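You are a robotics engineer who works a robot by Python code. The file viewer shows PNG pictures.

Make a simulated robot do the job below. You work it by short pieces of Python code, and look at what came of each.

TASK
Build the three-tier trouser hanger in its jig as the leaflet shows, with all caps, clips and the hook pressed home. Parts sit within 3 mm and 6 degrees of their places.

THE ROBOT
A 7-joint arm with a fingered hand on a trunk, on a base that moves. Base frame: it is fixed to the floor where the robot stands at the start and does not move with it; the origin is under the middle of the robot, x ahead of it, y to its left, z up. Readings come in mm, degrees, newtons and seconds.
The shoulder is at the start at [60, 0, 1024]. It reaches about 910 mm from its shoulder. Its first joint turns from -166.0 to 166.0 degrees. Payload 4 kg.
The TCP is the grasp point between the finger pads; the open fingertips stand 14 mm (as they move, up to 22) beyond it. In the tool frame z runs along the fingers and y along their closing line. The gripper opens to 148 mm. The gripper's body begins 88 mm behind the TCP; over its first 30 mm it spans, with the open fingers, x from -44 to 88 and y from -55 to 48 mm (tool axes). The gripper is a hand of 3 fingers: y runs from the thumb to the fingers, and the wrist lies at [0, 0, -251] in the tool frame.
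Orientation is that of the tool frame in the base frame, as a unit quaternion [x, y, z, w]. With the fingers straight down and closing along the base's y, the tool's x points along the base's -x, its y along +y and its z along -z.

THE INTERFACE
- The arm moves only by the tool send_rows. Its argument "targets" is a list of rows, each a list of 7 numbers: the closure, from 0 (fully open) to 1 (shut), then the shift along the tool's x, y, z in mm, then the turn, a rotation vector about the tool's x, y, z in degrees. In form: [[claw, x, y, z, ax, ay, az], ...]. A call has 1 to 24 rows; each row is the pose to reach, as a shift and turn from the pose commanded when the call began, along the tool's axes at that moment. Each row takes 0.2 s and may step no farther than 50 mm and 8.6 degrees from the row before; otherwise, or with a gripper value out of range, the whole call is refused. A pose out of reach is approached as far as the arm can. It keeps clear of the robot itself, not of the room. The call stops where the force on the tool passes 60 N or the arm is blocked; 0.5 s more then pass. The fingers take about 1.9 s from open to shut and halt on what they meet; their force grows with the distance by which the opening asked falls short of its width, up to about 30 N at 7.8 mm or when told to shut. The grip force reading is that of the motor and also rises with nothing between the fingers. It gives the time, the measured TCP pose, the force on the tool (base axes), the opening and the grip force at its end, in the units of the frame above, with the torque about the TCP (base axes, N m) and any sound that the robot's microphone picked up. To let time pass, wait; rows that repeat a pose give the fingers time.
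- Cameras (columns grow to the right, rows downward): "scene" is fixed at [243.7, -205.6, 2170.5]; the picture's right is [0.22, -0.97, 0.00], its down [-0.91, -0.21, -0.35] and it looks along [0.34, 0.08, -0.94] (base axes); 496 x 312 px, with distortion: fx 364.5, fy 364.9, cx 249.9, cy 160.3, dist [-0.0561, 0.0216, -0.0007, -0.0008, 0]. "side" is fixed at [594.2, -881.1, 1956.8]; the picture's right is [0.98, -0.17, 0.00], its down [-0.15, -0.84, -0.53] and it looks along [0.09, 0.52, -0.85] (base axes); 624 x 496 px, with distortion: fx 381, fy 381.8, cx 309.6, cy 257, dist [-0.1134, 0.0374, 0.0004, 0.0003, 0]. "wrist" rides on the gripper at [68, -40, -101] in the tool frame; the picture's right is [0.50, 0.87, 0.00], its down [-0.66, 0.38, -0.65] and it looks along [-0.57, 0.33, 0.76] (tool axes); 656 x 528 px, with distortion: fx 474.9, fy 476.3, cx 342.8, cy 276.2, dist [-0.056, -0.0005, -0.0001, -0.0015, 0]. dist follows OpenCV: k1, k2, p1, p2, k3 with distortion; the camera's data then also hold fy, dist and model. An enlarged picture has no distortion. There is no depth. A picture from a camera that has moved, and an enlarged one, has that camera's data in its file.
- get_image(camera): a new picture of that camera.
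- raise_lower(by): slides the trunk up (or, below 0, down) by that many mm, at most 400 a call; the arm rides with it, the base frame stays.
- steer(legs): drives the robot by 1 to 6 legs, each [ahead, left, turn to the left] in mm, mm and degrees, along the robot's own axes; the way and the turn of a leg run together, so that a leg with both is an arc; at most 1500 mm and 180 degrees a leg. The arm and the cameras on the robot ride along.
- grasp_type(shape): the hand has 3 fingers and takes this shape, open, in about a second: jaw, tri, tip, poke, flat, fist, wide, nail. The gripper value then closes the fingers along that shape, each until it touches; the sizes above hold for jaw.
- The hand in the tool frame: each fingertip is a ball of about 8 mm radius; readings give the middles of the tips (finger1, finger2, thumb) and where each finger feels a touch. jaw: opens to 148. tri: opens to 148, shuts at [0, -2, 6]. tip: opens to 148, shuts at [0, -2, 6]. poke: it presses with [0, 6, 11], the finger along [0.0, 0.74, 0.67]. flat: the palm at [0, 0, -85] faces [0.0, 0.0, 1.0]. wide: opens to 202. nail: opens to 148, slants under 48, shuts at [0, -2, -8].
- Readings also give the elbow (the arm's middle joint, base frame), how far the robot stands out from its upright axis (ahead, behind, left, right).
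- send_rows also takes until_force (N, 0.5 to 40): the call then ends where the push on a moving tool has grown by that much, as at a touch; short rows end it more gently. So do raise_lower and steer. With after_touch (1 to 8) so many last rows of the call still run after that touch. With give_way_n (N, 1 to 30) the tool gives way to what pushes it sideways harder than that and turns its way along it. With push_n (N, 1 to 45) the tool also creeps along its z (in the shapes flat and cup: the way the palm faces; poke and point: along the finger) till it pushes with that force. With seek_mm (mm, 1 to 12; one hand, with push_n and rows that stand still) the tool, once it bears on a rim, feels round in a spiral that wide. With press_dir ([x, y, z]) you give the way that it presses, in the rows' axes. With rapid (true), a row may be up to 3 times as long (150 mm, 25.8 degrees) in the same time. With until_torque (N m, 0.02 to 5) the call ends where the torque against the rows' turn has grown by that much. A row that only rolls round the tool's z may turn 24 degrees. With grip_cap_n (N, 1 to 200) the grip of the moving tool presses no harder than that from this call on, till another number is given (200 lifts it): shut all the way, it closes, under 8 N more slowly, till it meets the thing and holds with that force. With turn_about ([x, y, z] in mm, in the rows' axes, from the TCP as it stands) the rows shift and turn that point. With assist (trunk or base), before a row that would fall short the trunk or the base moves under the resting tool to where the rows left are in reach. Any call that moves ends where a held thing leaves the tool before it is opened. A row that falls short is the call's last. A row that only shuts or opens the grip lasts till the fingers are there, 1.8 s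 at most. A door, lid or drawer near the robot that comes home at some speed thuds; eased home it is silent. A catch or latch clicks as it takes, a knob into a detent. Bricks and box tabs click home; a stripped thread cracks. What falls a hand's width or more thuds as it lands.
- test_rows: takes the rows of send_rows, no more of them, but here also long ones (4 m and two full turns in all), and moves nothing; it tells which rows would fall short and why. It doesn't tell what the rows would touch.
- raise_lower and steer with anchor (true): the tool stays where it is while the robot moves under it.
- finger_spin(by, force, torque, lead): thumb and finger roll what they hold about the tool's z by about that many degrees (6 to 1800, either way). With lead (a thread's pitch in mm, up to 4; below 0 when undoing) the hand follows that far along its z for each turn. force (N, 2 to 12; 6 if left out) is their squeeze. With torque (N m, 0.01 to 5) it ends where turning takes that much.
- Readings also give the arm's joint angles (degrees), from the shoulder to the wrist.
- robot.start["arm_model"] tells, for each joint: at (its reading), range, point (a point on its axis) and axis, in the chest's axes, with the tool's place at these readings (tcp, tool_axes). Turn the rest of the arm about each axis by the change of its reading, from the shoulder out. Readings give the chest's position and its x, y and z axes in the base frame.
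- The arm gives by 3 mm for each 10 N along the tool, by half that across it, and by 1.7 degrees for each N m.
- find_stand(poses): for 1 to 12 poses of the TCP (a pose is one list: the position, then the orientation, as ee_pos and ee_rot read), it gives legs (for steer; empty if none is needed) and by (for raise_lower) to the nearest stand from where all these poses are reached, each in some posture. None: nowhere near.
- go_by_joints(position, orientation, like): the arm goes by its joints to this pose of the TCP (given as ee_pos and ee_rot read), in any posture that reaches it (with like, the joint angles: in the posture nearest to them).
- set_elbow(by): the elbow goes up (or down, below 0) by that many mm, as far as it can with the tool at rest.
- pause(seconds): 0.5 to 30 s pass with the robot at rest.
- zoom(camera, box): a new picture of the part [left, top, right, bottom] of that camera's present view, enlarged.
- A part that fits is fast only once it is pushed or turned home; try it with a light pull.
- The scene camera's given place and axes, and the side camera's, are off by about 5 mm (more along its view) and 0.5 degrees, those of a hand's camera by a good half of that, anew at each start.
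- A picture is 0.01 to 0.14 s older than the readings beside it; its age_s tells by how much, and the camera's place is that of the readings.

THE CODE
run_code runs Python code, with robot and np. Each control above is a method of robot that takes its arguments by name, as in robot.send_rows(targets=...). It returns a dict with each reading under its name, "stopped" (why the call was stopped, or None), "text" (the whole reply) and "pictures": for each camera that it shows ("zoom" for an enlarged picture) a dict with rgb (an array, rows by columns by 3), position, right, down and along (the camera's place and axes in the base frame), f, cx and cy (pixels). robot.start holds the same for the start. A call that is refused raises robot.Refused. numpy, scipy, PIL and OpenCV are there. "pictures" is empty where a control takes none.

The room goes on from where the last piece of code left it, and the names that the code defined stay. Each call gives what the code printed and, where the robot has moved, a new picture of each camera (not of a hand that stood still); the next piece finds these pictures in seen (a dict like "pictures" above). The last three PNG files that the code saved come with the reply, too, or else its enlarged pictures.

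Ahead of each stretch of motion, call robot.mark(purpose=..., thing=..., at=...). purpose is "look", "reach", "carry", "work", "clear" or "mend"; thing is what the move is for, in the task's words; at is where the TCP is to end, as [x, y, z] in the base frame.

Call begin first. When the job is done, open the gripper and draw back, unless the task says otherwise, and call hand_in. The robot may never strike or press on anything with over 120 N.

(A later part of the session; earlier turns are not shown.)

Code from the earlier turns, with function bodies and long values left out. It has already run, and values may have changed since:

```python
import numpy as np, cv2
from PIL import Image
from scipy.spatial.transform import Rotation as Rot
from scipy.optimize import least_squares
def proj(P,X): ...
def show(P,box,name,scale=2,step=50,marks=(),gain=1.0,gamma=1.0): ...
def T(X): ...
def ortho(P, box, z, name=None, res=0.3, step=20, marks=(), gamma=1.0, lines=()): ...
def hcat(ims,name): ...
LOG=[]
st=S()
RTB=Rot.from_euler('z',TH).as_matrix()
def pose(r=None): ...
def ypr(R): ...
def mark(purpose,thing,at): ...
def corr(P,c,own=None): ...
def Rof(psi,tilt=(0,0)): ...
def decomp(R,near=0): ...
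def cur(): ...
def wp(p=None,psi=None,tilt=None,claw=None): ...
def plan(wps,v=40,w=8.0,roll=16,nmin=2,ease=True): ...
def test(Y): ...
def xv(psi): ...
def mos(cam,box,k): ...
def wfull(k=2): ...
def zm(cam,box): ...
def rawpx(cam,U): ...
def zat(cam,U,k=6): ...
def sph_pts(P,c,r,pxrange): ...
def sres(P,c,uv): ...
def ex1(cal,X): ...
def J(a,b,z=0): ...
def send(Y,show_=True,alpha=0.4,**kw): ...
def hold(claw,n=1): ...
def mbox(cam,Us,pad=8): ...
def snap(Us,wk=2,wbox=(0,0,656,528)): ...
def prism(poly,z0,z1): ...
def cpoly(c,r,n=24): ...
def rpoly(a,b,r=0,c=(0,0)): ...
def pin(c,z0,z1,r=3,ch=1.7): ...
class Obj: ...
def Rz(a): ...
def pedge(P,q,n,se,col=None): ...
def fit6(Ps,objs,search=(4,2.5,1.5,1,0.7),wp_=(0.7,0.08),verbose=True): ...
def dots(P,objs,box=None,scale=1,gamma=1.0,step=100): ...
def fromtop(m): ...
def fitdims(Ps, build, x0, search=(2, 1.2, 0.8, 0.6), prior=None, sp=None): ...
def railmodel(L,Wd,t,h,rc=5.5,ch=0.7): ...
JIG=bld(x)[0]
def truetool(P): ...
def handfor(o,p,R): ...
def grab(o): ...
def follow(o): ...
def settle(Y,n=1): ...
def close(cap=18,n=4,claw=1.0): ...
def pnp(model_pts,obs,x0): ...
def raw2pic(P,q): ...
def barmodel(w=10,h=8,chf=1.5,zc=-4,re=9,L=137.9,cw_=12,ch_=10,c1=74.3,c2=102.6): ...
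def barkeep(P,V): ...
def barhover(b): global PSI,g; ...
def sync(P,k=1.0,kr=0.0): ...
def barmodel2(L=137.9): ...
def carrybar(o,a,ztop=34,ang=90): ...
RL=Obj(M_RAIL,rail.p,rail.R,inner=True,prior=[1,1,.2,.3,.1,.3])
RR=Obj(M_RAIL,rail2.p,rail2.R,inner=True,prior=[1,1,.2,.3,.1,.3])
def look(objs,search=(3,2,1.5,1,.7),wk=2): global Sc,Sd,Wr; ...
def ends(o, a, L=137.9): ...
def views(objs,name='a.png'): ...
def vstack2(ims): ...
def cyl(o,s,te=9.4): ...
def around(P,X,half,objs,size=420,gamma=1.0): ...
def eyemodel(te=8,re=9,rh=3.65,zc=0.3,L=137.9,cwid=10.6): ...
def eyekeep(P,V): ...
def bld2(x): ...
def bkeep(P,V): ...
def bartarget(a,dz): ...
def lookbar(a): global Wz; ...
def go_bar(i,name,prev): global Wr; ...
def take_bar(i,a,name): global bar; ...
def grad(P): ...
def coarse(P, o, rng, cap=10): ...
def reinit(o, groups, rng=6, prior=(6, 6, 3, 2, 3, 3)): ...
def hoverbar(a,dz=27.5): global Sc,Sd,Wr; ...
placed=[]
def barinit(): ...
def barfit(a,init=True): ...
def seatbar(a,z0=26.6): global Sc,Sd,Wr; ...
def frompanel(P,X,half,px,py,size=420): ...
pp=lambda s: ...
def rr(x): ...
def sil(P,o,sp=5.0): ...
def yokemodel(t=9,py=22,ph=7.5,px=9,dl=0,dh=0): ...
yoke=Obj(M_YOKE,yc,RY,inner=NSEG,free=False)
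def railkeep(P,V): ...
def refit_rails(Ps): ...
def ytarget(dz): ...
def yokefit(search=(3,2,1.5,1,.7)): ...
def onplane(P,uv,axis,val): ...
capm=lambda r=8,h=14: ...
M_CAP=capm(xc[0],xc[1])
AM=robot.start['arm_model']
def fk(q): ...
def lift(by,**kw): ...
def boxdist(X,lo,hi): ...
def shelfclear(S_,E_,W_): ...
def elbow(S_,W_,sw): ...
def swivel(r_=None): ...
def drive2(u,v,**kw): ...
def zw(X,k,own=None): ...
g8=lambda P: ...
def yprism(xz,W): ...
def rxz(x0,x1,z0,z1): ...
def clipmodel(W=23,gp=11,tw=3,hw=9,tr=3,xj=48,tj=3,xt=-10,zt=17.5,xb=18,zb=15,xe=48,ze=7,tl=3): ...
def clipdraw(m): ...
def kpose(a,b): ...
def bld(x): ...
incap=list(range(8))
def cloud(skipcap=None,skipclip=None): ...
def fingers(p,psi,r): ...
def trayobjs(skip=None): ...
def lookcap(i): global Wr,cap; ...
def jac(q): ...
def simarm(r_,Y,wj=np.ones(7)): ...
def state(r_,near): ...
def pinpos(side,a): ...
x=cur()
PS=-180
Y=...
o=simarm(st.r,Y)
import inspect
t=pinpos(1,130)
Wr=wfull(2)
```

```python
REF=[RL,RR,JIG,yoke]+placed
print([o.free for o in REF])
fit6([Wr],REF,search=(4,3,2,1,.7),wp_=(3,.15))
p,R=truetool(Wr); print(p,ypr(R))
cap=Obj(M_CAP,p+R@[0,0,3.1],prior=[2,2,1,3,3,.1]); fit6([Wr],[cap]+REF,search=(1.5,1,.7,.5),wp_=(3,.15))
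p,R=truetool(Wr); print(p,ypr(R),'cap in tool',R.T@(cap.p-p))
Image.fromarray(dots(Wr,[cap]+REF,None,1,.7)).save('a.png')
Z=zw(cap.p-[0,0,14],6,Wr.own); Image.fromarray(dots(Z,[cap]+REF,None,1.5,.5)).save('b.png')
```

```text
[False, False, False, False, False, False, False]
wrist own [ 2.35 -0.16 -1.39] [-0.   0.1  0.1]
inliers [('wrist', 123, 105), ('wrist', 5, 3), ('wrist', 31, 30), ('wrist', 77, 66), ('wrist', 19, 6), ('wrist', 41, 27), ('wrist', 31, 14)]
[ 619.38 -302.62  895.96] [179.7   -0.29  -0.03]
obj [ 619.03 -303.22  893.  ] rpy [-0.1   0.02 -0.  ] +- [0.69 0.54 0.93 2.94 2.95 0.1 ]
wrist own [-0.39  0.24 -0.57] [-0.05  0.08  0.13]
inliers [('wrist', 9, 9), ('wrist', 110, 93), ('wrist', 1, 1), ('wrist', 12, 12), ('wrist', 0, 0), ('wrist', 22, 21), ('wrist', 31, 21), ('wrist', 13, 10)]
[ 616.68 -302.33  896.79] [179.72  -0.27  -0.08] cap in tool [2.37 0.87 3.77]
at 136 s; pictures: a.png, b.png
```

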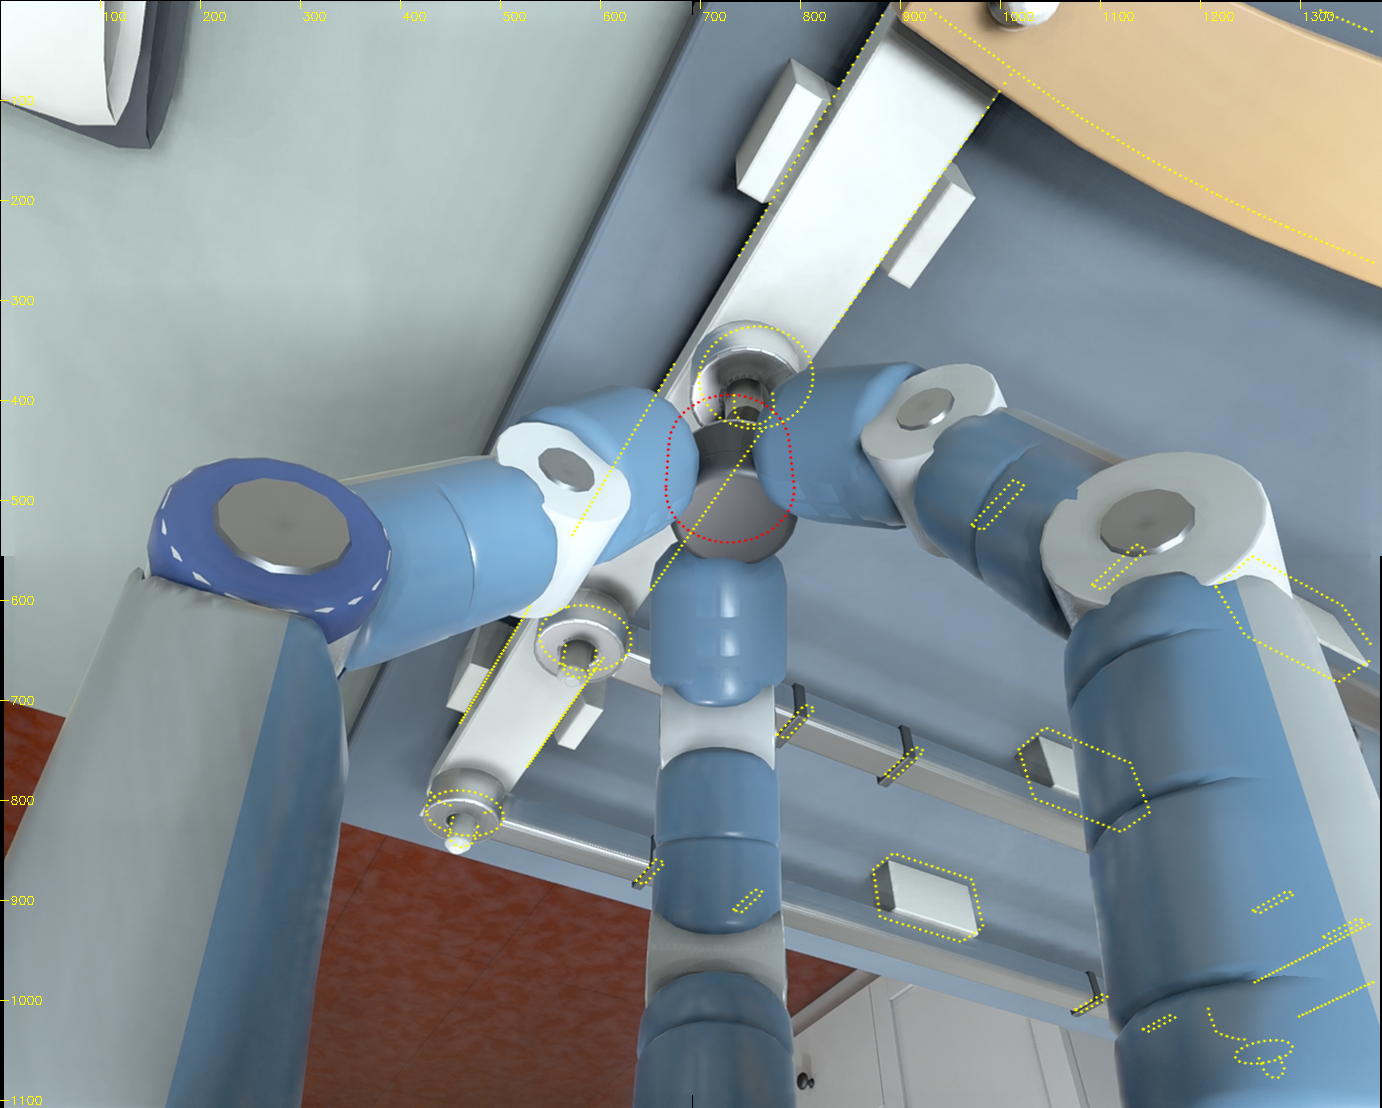

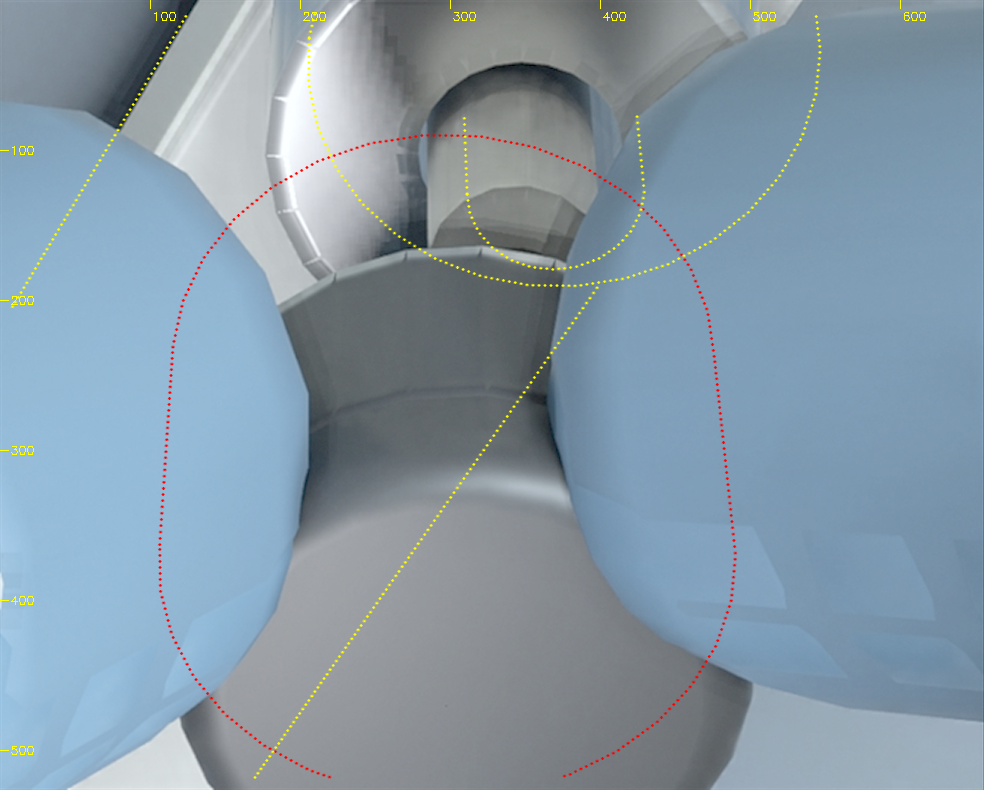

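```python
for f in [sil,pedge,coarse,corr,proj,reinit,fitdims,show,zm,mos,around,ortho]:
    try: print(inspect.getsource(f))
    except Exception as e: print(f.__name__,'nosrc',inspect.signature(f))
print(type(M_CAP),[ (type(m), getattr(m,'shape',None)) for m in M_CAP] if isinstance(M_CAP,(list,tuple)) else M_CAP)
print(RL.__dict__.keys())
Z=zw([621.7,-306.3,876],4); Image.fromarray(show(Z,[0,0,Z.rgb.shape[1],Z.rgb.shape[0]],None,scale=2,step=50,gamma=.6)).save('b.png')
```

```text
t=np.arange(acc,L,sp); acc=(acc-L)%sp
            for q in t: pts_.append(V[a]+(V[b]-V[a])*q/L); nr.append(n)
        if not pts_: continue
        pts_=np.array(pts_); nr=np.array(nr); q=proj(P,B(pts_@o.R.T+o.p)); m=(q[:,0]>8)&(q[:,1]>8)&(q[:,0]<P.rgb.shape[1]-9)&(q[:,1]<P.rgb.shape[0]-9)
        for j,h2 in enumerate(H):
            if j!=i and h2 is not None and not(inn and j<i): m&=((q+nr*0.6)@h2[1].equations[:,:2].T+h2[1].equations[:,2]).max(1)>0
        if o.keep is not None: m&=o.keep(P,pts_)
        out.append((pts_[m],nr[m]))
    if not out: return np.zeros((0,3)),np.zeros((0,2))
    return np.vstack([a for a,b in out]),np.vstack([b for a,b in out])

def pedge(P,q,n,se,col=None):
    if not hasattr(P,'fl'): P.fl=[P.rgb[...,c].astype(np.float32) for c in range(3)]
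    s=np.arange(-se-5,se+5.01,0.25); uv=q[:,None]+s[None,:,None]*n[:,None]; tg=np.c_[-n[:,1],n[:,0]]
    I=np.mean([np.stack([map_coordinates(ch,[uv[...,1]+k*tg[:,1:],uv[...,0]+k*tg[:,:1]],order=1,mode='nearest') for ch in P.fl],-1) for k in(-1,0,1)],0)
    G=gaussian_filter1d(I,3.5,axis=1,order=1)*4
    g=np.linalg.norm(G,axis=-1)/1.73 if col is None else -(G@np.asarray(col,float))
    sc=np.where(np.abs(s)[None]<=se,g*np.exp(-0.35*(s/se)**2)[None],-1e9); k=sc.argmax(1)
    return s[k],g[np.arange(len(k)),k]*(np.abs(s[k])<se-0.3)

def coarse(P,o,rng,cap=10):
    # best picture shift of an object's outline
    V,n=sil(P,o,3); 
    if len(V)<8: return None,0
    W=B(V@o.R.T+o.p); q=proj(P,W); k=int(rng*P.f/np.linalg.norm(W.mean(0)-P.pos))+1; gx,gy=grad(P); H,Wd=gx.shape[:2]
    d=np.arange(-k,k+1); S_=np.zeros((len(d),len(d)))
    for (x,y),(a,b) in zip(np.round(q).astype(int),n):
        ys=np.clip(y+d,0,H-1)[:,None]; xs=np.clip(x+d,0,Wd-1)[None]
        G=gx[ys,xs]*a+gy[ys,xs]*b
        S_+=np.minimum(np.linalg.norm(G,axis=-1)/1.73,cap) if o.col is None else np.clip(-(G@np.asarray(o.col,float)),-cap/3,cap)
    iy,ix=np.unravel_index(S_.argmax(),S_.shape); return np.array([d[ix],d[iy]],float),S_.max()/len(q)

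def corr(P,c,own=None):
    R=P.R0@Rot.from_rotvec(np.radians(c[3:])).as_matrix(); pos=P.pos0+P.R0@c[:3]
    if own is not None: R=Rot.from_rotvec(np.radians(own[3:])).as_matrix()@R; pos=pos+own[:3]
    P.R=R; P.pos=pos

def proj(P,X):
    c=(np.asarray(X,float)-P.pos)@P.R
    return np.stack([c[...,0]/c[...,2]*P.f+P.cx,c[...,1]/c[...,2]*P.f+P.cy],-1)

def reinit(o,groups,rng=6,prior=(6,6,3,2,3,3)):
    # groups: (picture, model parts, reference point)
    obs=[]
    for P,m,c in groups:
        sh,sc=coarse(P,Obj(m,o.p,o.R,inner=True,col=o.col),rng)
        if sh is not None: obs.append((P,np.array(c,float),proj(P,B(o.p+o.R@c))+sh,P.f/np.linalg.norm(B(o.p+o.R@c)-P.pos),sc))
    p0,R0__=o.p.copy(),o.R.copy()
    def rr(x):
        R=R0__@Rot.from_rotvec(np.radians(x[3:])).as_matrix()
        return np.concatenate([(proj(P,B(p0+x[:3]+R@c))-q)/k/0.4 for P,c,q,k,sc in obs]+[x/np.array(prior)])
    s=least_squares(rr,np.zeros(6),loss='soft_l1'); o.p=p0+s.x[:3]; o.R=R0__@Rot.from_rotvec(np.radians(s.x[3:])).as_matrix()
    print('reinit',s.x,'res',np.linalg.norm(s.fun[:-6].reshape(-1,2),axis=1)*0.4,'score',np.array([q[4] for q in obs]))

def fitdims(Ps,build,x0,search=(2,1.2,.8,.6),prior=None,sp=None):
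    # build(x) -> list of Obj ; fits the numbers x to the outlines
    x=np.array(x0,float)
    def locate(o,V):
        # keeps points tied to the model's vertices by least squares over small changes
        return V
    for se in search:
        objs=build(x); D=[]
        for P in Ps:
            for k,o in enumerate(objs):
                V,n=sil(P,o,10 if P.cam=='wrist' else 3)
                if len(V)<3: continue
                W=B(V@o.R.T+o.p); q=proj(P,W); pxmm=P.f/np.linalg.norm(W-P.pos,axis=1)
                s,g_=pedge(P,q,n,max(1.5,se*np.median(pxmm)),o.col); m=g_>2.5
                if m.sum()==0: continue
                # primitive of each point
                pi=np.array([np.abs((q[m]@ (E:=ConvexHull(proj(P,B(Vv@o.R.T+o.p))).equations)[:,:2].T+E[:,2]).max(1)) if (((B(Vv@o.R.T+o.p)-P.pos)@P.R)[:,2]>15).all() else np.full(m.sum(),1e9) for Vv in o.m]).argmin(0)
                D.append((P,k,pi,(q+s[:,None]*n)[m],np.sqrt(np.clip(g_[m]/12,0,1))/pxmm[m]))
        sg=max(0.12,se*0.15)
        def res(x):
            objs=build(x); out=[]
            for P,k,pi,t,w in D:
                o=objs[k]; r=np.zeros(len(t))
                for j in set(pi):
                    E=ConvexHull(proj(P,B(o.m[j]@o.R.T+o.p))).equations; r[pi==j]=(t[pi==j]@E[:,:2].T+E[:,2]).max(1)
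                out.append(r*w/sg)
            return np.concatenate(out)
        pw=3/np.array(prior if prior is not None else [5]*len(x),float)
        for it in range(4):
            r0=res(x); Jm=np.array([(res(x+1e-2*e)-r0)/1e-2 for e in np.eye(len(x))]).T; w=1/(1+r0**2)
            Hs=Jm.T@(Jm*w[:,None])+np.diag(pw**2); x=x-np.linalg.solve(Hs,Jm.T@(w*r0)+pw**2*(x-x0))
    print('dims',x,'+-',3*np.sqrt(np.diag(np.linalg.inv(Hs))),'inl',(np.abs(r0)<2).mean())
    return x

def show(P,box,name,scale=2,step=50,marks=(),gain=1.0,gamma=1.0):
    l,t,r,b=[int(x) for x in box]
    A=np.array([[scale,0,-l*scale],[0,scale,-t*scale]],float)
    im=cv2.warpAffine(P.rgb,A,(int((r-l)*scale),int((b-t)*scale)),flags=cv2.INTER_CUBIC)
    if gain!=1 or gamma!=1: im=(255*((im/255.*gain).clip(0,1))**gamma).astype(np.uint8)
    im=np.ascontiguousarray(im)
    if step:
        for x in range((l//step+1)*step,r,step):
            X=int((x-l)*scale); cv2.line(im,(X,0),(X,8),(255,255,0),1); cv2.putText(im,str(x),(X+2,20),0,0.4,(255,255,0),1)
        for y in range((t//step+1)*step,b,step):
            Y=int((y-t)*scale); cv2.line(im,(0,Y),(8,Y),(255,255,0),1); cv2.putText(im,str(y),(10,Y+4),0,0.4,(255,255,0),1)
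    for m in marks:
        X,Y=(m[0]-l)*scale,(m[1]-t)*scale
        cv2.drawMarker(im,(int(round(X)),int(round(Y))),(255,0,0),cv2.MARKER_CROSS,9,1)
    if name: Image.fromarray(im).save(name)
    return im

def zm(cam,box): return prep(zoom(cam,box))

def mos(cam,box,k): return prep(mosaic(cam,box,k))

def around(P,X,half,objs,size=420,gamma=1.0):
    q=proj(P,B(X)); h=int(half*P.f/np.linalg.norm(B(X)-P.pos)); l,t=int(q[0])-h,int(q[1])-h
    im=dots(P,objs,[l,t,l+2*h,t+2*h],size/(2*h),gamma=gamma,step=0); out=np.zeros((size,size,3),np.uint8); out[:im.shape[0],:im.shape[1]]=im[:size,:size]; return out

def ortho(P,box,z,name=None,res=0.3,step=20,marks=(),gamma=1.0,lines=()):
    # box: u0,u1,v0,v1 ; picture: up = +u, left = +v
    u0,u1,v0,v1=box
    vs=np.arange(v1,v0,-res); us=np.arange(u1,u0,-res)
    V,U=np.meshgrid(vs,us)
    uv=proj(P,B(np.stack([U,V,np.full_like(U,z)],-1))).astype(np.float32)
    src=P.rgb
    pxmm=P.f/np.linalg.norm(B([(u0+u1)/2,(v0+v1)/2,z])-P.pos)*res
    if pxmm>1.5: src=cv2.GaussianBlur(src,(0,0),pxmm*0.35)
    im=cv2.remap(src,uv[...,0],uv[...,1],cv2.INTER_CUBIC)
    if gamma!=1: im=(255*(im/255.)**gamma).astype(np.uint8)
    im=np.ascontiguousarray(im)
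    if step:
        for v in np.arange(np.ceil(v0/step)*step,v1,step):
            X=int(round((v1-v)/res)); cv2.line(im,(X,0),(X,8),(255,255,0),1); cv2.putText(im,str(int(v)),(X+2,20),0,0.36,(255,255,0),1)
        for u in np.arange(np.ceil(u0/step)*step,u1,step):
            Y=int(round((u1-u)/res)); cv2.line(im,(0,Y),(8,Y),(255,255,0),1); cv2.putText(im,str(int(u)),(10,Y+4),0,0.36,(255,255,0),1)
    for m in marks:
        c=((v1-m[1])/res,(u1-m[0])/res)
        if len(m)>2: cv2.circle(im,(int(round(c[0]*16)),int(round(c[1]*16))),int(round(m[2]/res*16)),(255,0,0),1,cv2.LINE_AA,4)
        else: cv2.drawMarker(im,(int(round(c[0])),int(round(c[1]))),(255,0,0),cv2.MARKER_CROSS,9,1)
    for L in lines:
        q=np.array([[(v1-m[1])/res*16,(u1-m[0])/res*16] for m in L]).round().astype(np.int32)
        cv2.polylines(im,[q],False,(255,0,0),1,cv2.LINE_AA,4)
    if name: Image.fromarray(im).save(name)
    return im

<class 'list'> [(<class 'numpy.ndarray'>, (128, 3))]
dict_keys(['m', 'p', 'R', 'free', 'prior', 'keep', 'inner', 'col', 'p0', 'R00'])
at 136 s; pictures: b.png
```

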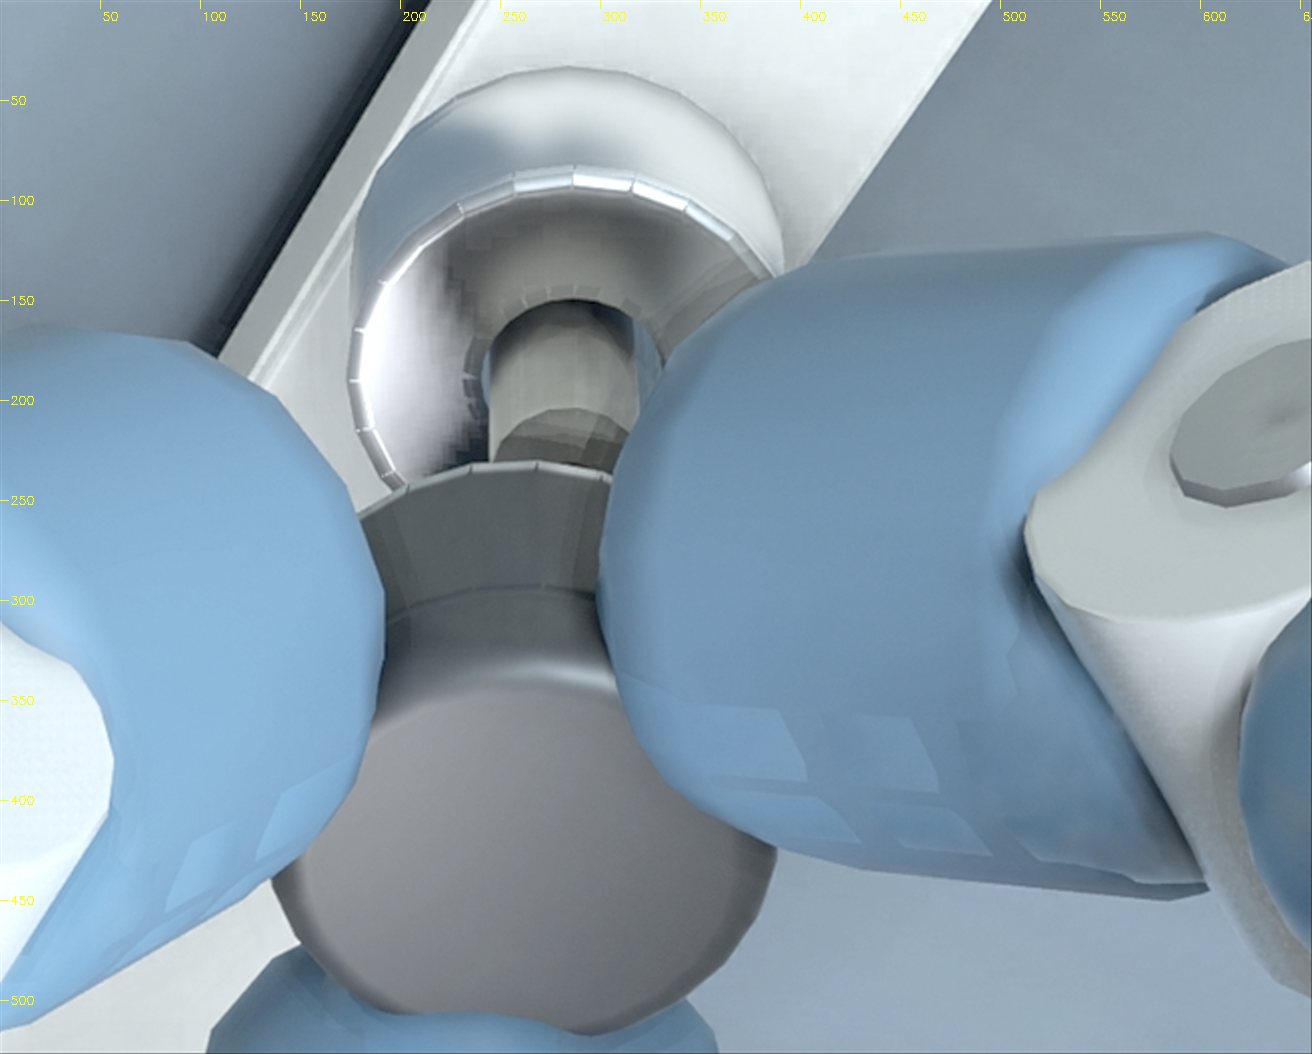

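```python
def bp(P,q,z):
    q=np.atleast_2d(np.array(q,float)); d=np.c_[(q[:,0]-P.cx)/P.f,(q[:,1]-P.cy)/P.f,np.ones(len(q))]@P.R.T
    X=P.pos+d*((z-P.pos[2])/d[:,2])[:,None]; return X@RTB
def circ(P,q,z,r=None):
    X=bp(P,q,z)[:,:2]
    if r is None:
        s=least_squares(lambda x:np.linalg.norm(X-x[:2],axis=1)-x[2],np.r_[X.mean(0)+[-3,0],8]); 
    else:
        c0=X.mean(0); dd=c0-T(P.pos)[:2]; s=least_squares(lambda x:np.linalg.norm(X-x,axis=1)-r,c0+dd/np.linalg.norm(dd)*r*.6)
    return s.x,np.round(np.abs(s.fun).max(),2)
pt,Rt=truetool(Z); print(pt,ypr(Rt))
print('ring',circ(Z,[(179,218),(175,190),(178,165),(191,139),(228,103),(257,87),(287,83),(318,86),(346,98),(374,124)],864.6))
print('hole',circ(Z,[(241,186),(244,170),(256,157),(272,151),(287,150),(303,152),(318,160),(330,175)],864.8))
print('cap bottom',circ(Z,[(180,256),(203,241),(236,232),(269,230),(301,236)],pt[2]-15.1),circ(Z,[(180,256),(203,241),(236,232),(269,230),(301,236)],pt[2]-15.1,8.75))
for zz in (3.1,4.5,6): print('cap top',zz,circ(Z,[(135,440),(143,459),(152,474),(182,505),(388,425),(381,452),(362,482),(345,497),(320,512),(294,517)],pt[2]-zz))
print(np.unique(np.round(np.c_[np.hypot(M_CAP[0][:,0],M_CAP[0][:,1]),M_CAP[0][:,2]],2),axis=0))
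```

```text
[ 617.14 -302.33  897.23] [179.6   -0.19  -0.03]
ring (array([ 619.6 , -306.68,    8.96]), np.float64(0.22))
hole (array([ 619.4 , -306.68,    3.72]), np.float64(0.12))
cap bottom (array([ 616.86, -305.29,    8.5 ]), np.float64(0.05)) (array([ 616.65, -305.46]), np.float64(0.06))
cap top 3.1 (array([ 617.01, -305.2 ,    8.75]), np.float64(0.21))
cap top 4.5 (array([ 616.09, -305.76,    8.86]), np.float64(0.21))
cap top 6 (array([ 615.11, -306.35,    8.99]), np.float64(0.21))
[[  7.74  -1.  ]
 [  7.74   0.  ]
 [  8.74 -11.95]
 [  8.74  -1.  ]]
at 136 s; pictures: none, as the robot has not moved
```

```python
x=cur(); print(x)
Y=plan([wp(x[:3]+[3.2,-1.1,-6.0])]); r=send(settle(Y),alpha=0)
def zc(k=4,dz=-20,name='b.png',marks=()):
    global Z
    p,R=pose(); Z=zw(p+R@[0,2,-dz],k); Image.fromarray(show(Z,[0,0,Z.rgb.shape[1],Z.rgb.shape[0]],None,scale=1.5,step=50,gamma=.6,marks=marks)).save(name)
zc()
```

```text
[ 619.68 -304.71  894.92 -180.12    0.06    0.13    1.  ]
t 137.1 pos [ 620.95 -306.31  890.1 ] yaw/lean [179.7   -0.14  -0.21] F [ 0.71 -0.47 -1.2 ] Tq [ 0.03 -0.02 -0.02] w 13.0 g 11.9 stop None
   tips [[12.9, 7.0, 5.2], [-12.1, 7.6, 5.7], [-0.6, -11.4, 4.3]] elbow [ 692.22   10.37 1171.2 ] q [24.8, 82.6, -82.4, 85.0, 81.9, 82.8, -18.6] chest [ 343.51  185.62 1135.4 ]
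    {'touch': [[9.2, 5.6, 5.3], [-7.9, 5.9, 5.8], [0.0, -5.9, 7.3]], "joints allow a turn about the tool's z of": [190.0, -230.0]}
   reading-aim [-1.93 -0.5   1.18] [-0.28  0.01 -0.18]
at 137 s; pictures: scene, wrist, side, b.png
```

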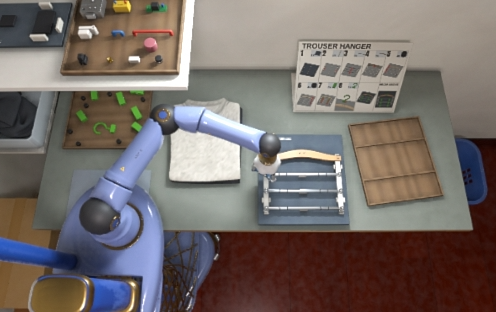

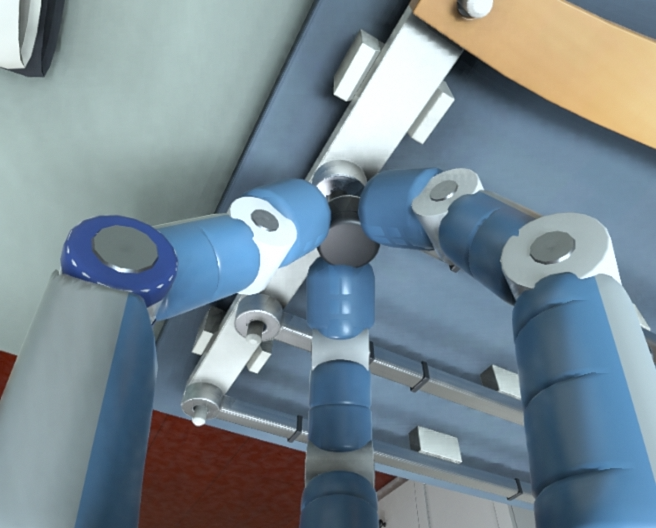

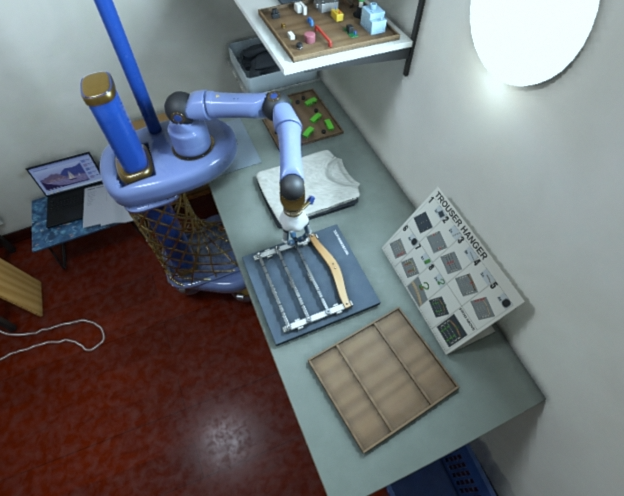

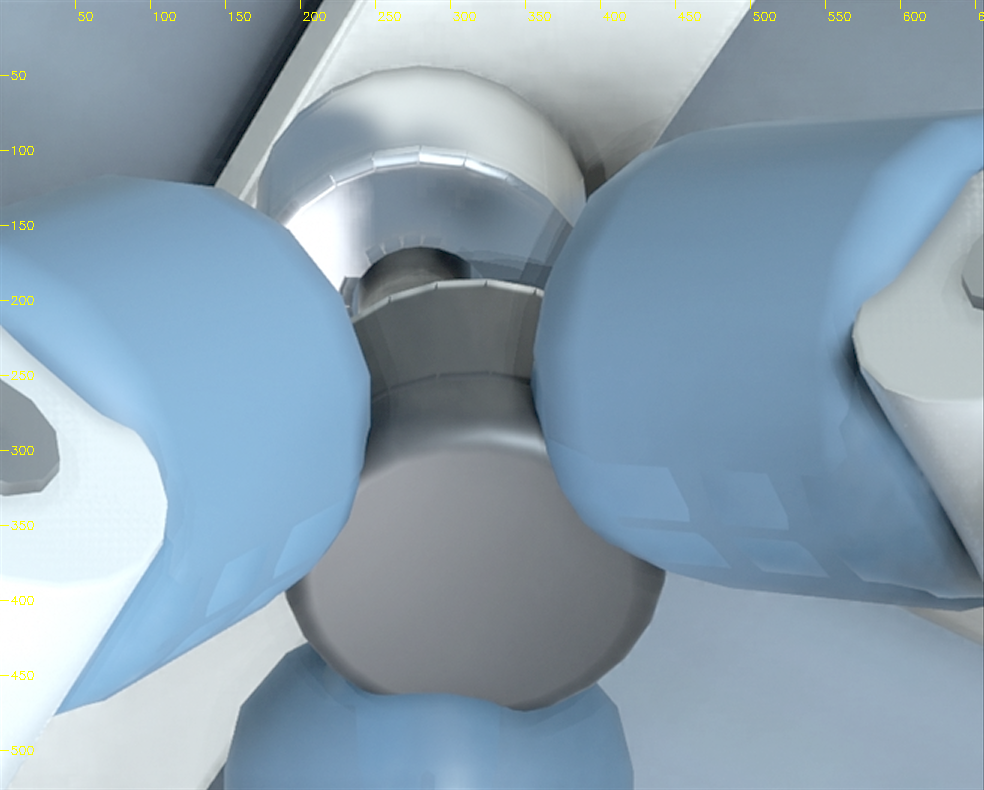

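```python
pt,Rt=truetool(Z); print(pt,ypr(Rt))
rg=circ(Z,[(191,146),(218,121),(247,103),(279,97),(311,101),(341,113),(372,138)],864.6); print('ring',rg,circ(Z,[(191,146),(218,121),(247,103),(279,97),(311,101),(341,113),(372,138)],864.6,9))
print('hole',circ(Z,[(240,187),(250,174),(264,167),(280,164),(297,168),(310,176)],864.8,3.72))
print('cap bottom',circ(Z,[(236,212),(259,196),(291,187),(324,186),(356,191)],pt[2]-15.1,8.75))
print('cap top',circ(Z,[(190,393),(198,414),(208,430),(237,460),(443,380),(436,408),(418,438),(400,453),(375,468),(350,473)],pt[2]-3.3))
fit6([Wr:=wfull(2)],REF,search=(4,3,2,1,.7),wp_=(3,.15)); print(truetool(Wr)[0])
```

```text
[ 621.61 -306.69  890.1 ] [179.76  -0.13  -0.23]
ring (array([ 621.67, -307.08,    8.09]), np.float64(0.16)) (array([ 620.77, -307.65]), np.float64(0.27))
hole (array([ 620.41, -307.41]), np.float64(0.14))
cap bottom (array([ 621.16, -309.83]), np.float64(0.09))
cap top (array([ 621.31, -309.63,    8.73]), np.float64(0.18))
wrist own [ 1.74  0.72 -0.63] [0.01 0.16 0.01]
inliers [('wrist', 133, 112), ('wrist', 1, 1), ('wrist', 31, 31), ('wrist', 91, 79), ('wrist', 31, 13), ('wrist', 36, 25), ('wrist', 42, 22)]
[ 623.08 -305.97  889.65]
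at 137 s; pictures: 744_zoom.png, 745_zoom.png, 746_zoom.png
```

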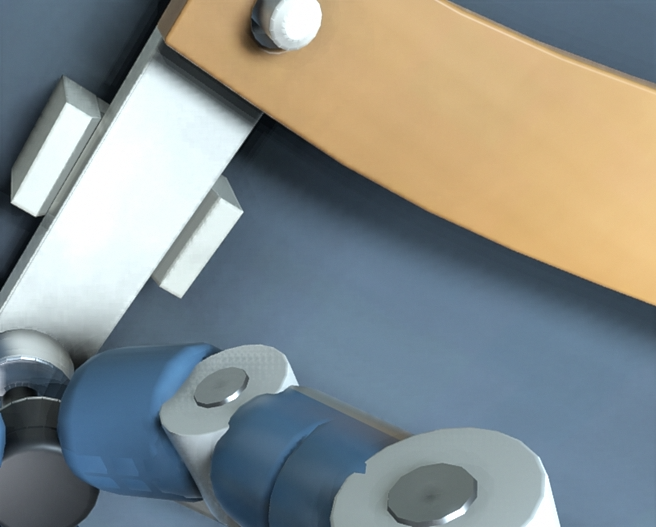

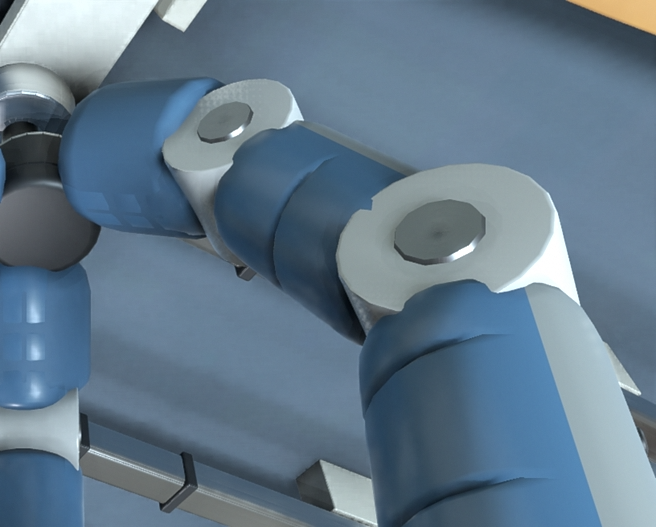

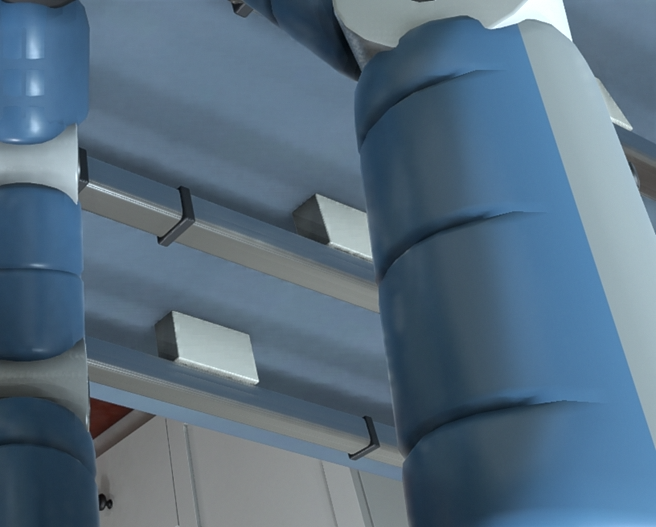

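```python
x=cur(); t=pinpos(1,130)
mark('work','first cap',[t[0],t[1],880])
y=x.copy(); y[:3]+=[-0.4,2.3,-1.0]
r=send(np.array([y,y]),alpha=0,grip_cap_n=22)
r=send(hold(1.0,3),push_n=20,seek_mm=3)
print(r['text'])
zc()
```

```text
t 137.8 pos [ 618.9  -301.75  888.2 ] yaw/lean [179.59  -0.14  -0.21] F [-0.81  0.49 -0.3 ] Tq [-0.01  0.03 -0.03] w 12.4 g 22.2 stop None
   tips [[12.6, 7.7, 5.4], [-12.7, 6.4, 6.4], [-0.2, -10.3, 5.2]] elbow [ 690.8   15.  1173.6] q [24.5, 82.5, -82.3, 85.9, 82.0, 82.6, -19.0] chest [ 343.51  185.62 1135.4 ]
    {'touch': [[7.8, 7.4, 4.1], [-9.2, 6.0, 6.2], [-0.8, -5.1, 4.5]], "joints allow a turn about the tool's z of": [190.0, -150.0]}
   reading-aim [-3.58  1.76  0.28] [-0.28  0.01 -0.3 ]
t 142.3 pos [ 622.22 -303.42  874.3 ] yaw/lean [179.01  -0.56  -0.86] F [-0.3  1.4  2.8] Tq [0.01 0.05 0.  ] w 15.6 g 21.9 stop stopped in row 3: it sank and bears again, or is held from two sides; the commanded pose is now the measured one
   tips [[13.8, 6.1, 3.3], [-12.0, 7.4, 5.6], [-0.6, -10.9, 3.2]] elbow [ 692.5    17.08 1174.5 ] q [24.4, 83.1, -80.8, 85.7, 82.0, 80.5, -18.0] chest [ 343.29  185.98 1135.1 ]
    {'mean force': [0.54, 0.16, 6.74], 'touch': [[8.7, 4.7, 3.2], [-7.9, 5.4, 4.4], [0.3, -6.7, 2.8]], "joints allow a turn about the tool's z of": [190.0, -230.0], 'the tool went since the first touch': [0.8, -1.2, -3.8], 'heard': 'snap', 'stopped in row 3': 'it sank and bears again, or is held from two sides; the commanded pose is now the measured one'}
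time: 142.3
ee_pos: [673.7, -159.2, 874.3]
ee_rot: [0.995, 0.102, -0.004, 0.008]
ft_force: [-0.6, 1.3, 2.8]
mean force: [0.54, 0.16, 6.74]
wrist_torque: [0.0, 0.05, 0.0]
width: 15.6
grasp_force: 21.9
shape: jaw
fingertips: [[13.8, 6.1, 3.3], [-12.0, 7.4, 5.6], [-0.6, -10.9, 3.2]]
touch: [[8.7, 4.7, 
time: 142.3
ee_pos: [673.7, -159.2, 874.3]
ee_rot: [0.995, 0.102, -0.004, 0.008]
ft_force: [-0.6, 1.3, 2.8]
mean force: [0.54, 0.16, 6.74]
wrist_torque: [0.0, 0.05, 0.0]
width: 15.6
grasp_force: 21.9
shape: jaw
fingertips: [[13.8, 6.1, 3.3], [-12.0, 7.4, 5.6], [-0.6, -10.9, 3.2]]
touch: [[8.7, 4.7, 3.2], [-7.9, 5.4, 4.4], [0.3, -6.7, 2.8]]
joint angles: [24.4, 83.1, -80.8, 85.7, 82.0, 80.5, -18.0]
elbow: [671.8, 168.9, 1174.5]
joints allow a turn about the tool's z of: [190.0, -230.0]
the tool went since the first touch: [0.8, -1.2, -3.8]
trunk travel left (down, up): [-571.0, 19.0]
robot x, y, heading: [297.3, 253.5, 12.9]
stands out: [420.0, 331.0, 327.0, 537.0]
chest position: [294.0, 256.9, 1135.1]
chest axes: [[0.9757, 0.2193, 0.0001], [-0.2193, 0.9757, -0.0003], [-0.0001, 0.0002, 1.0]]
heard: snap
stopped in row 3: it sank and bears again, or is held from two sides; the commanded pose is now the measured one
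at 142 s; pictures: scene, wrist, side, b.png
```

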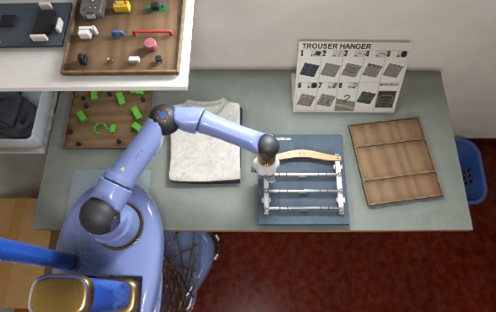

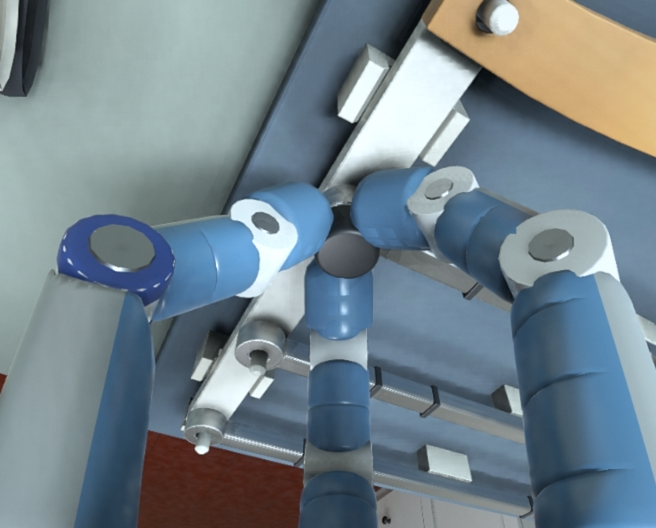

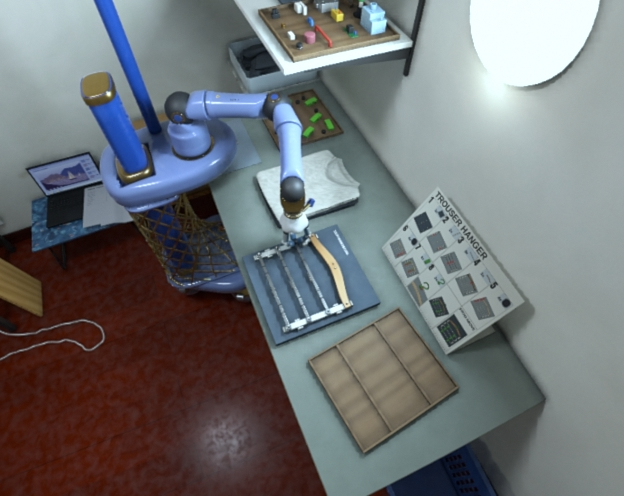

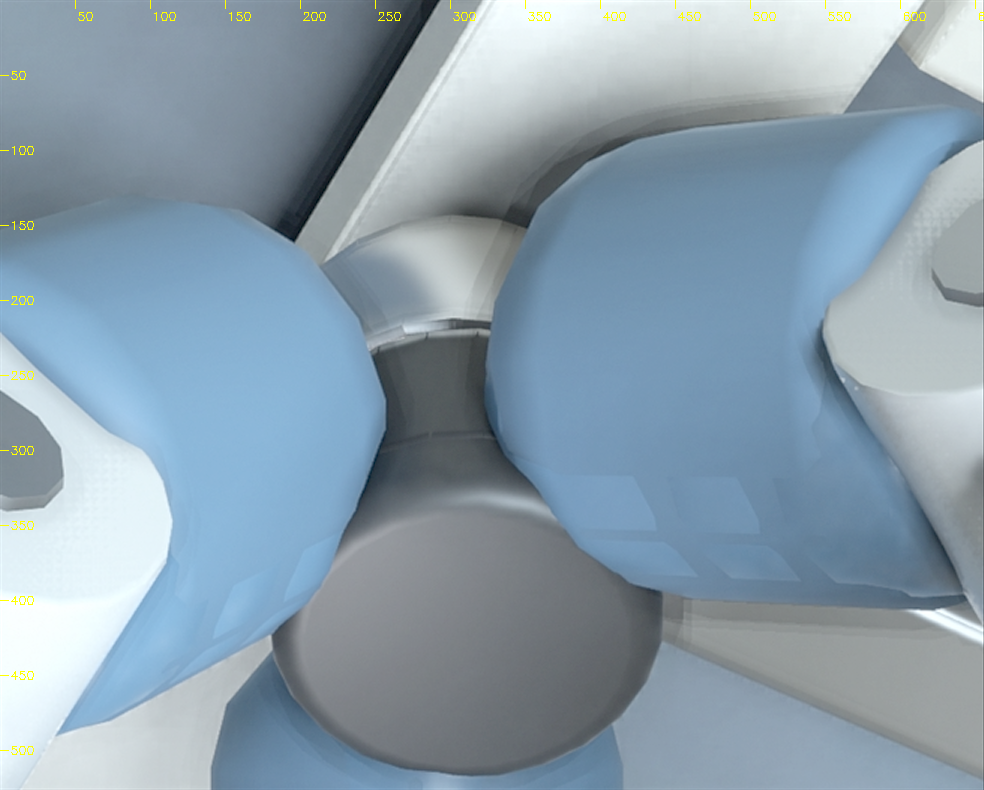

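```python
W0=wfull(2)
x=cur(); y=x.copy(); y[2]+=3.5
r=send(np.array([y,y,y]),alpha=0,until_force=6)
W1=wfull(2)
Image.fromarray(hcat([W0.rgb[0:620,400:1150],W1.rgb[0:620,400:1150]])).save('b.png')
```

```text
t 143.0 pos [ 622.37 -303.65  877.8 ] yaw/lean [179.12  -0.66  -0.73] F [-0.28  0.58 -2.4 ] Tq [-0.01  0.    0.01] w 15.6 g 22.2 stop None
   tips [[13.8, 6.1, 3.3], [-12.0, 7.4, 5.6], [-0.6, -10.9, 3.2]] elbow [ 695.07   14.85 1169.5 ] q [24.4, 83.0, -80.8, 85.6, 81.8, 80.6, -17.9] chest [ 343.39  185.55 1135.3 ]
    {'mean force': [-0.93, -0.14, -0.51], 'touch': [[8.3, 5.1, 3.3], [-8.0, 5.4, 4.7], [0.1, -6.0, 2.8]], "joints allow a turn about the tool's z of": [190.0, -230.0]}
   reading-aim [ 0.15 -0.24  0.  ] [0.13 0.1  0.11]
Traceback (most recent call last):
  File "code96", line 5, in <module>
    Image.fromarray(hcat([W0.rgb[0:620,400:1150],W1.rgb[0:620,400:1150]])).save('b.png')
                    ~~~~^^^^^^^^^^^^^^^^^^^^^^^^^^^^^^^^^^^^^^^^^^^^^^^^^
TypeError: hcat() missing 1 required positional argument: 'name'
at 143 s; pictures: scene, wrist, side, 767_zoom.png, 768_zoom.png, 769_zoom.png
```

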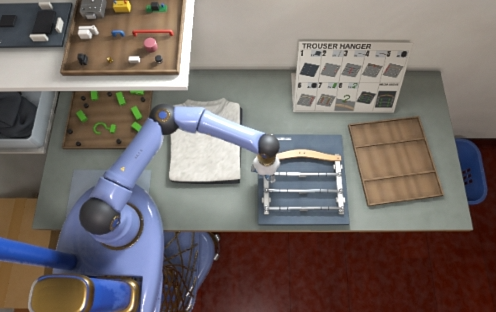

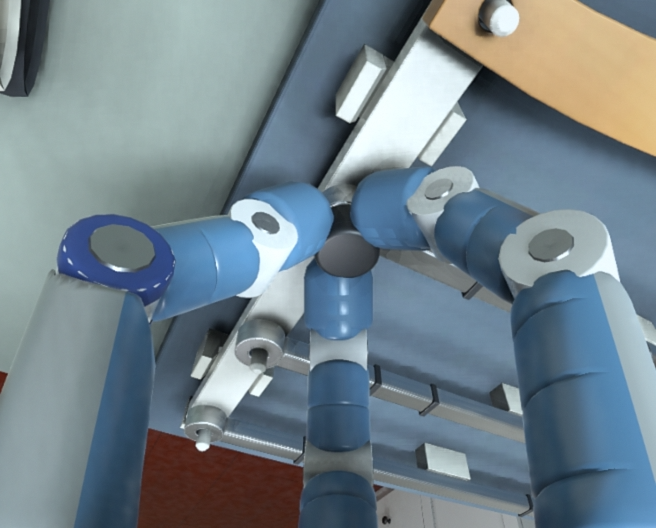

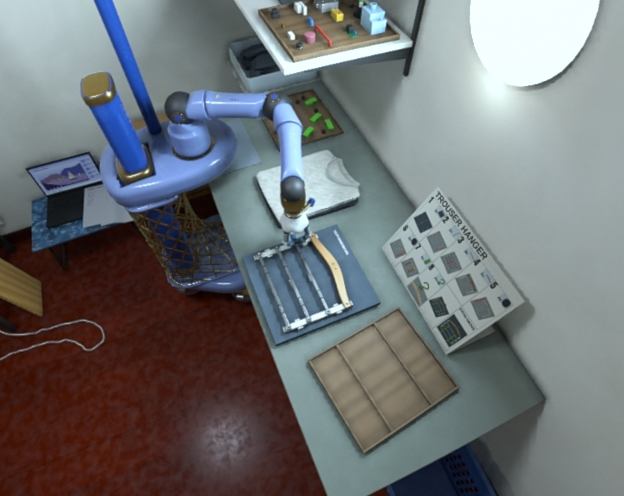

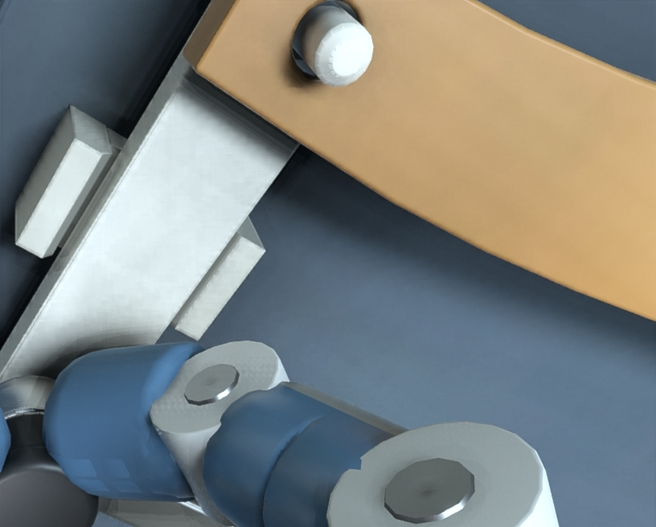

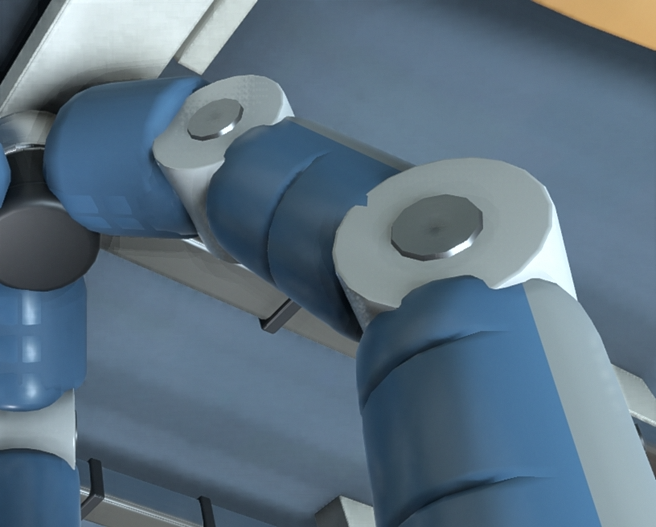

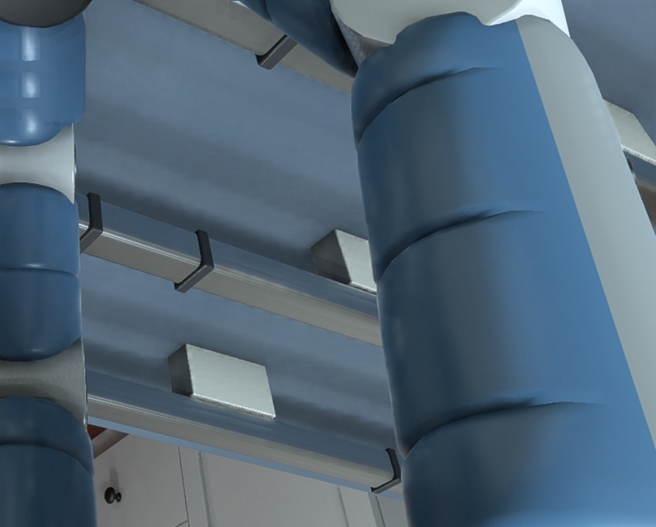

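```python
a=W0.rgb[0:620,400:1150]; b=W1.rgb[0:620,400:1150]
d=np.stack([a.mean(2),b.mean(2),b.mean(2)],-1).astype(np.uint8)
Image.fromarray(np.hstack([b,d])).save('b.png')
for W_ in (W0,W1):
    o=Obj(RL.m,RL.p.copy(),RL.R.copy(),prior=[2,2,3,1,1,1])
    fit6([W_],[o,JIG],search=(2,1.5,1,.7),wp_=(2,.15)); print(truetool(W_)[0])
```

```text
obj [ 589.55 -306.6   856.04] rpy [ 0.43 -0.07 -0.08] +- [0.44 0.42 0.56 0.39 0.24 0.15]
wrist own [1.28 0.23 0.18] [-0.    0.03  0.04]
inliers [('wrist', 160, 142), ('wrist', 33, 32)]
[ 623.   -303.98  875.68]
obj [ 590.34 -306.58  856.86] rpy [ 0.95 -0.63  0.01] +- [0.41 0.42 0.55 0.4  0.22 0.14]
wrist own [ 1.19  0.26 -1.04] [-0.01 -0.01  0.03]
inliers [('wrist', 158, 145), ('wrist', 29, 27)]
[ 623.62 -304.1   877.03]
at 143 s; pictures: b.png
```

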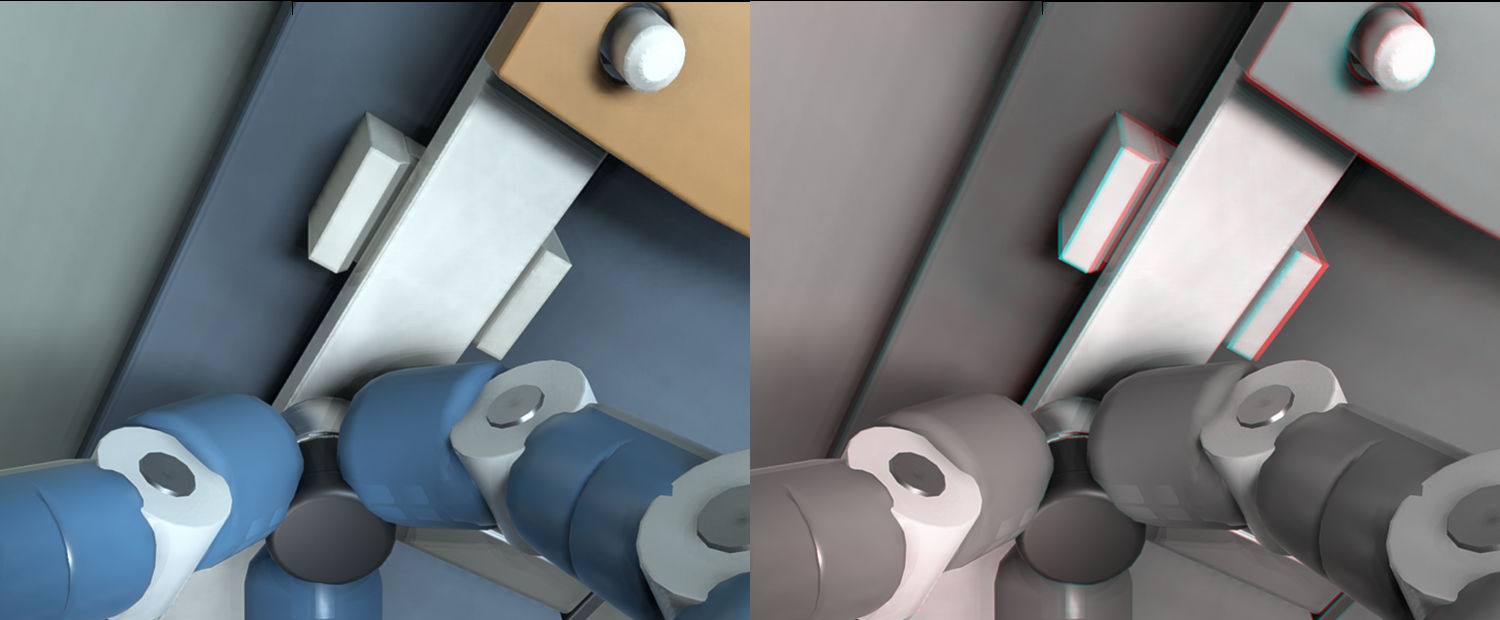

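```python
Image.fromarray(np.zeros((4,4,3),np.uint8)).save('b.png')
```

```text
at 143 s; pictures: none, as the robot has not moved
```

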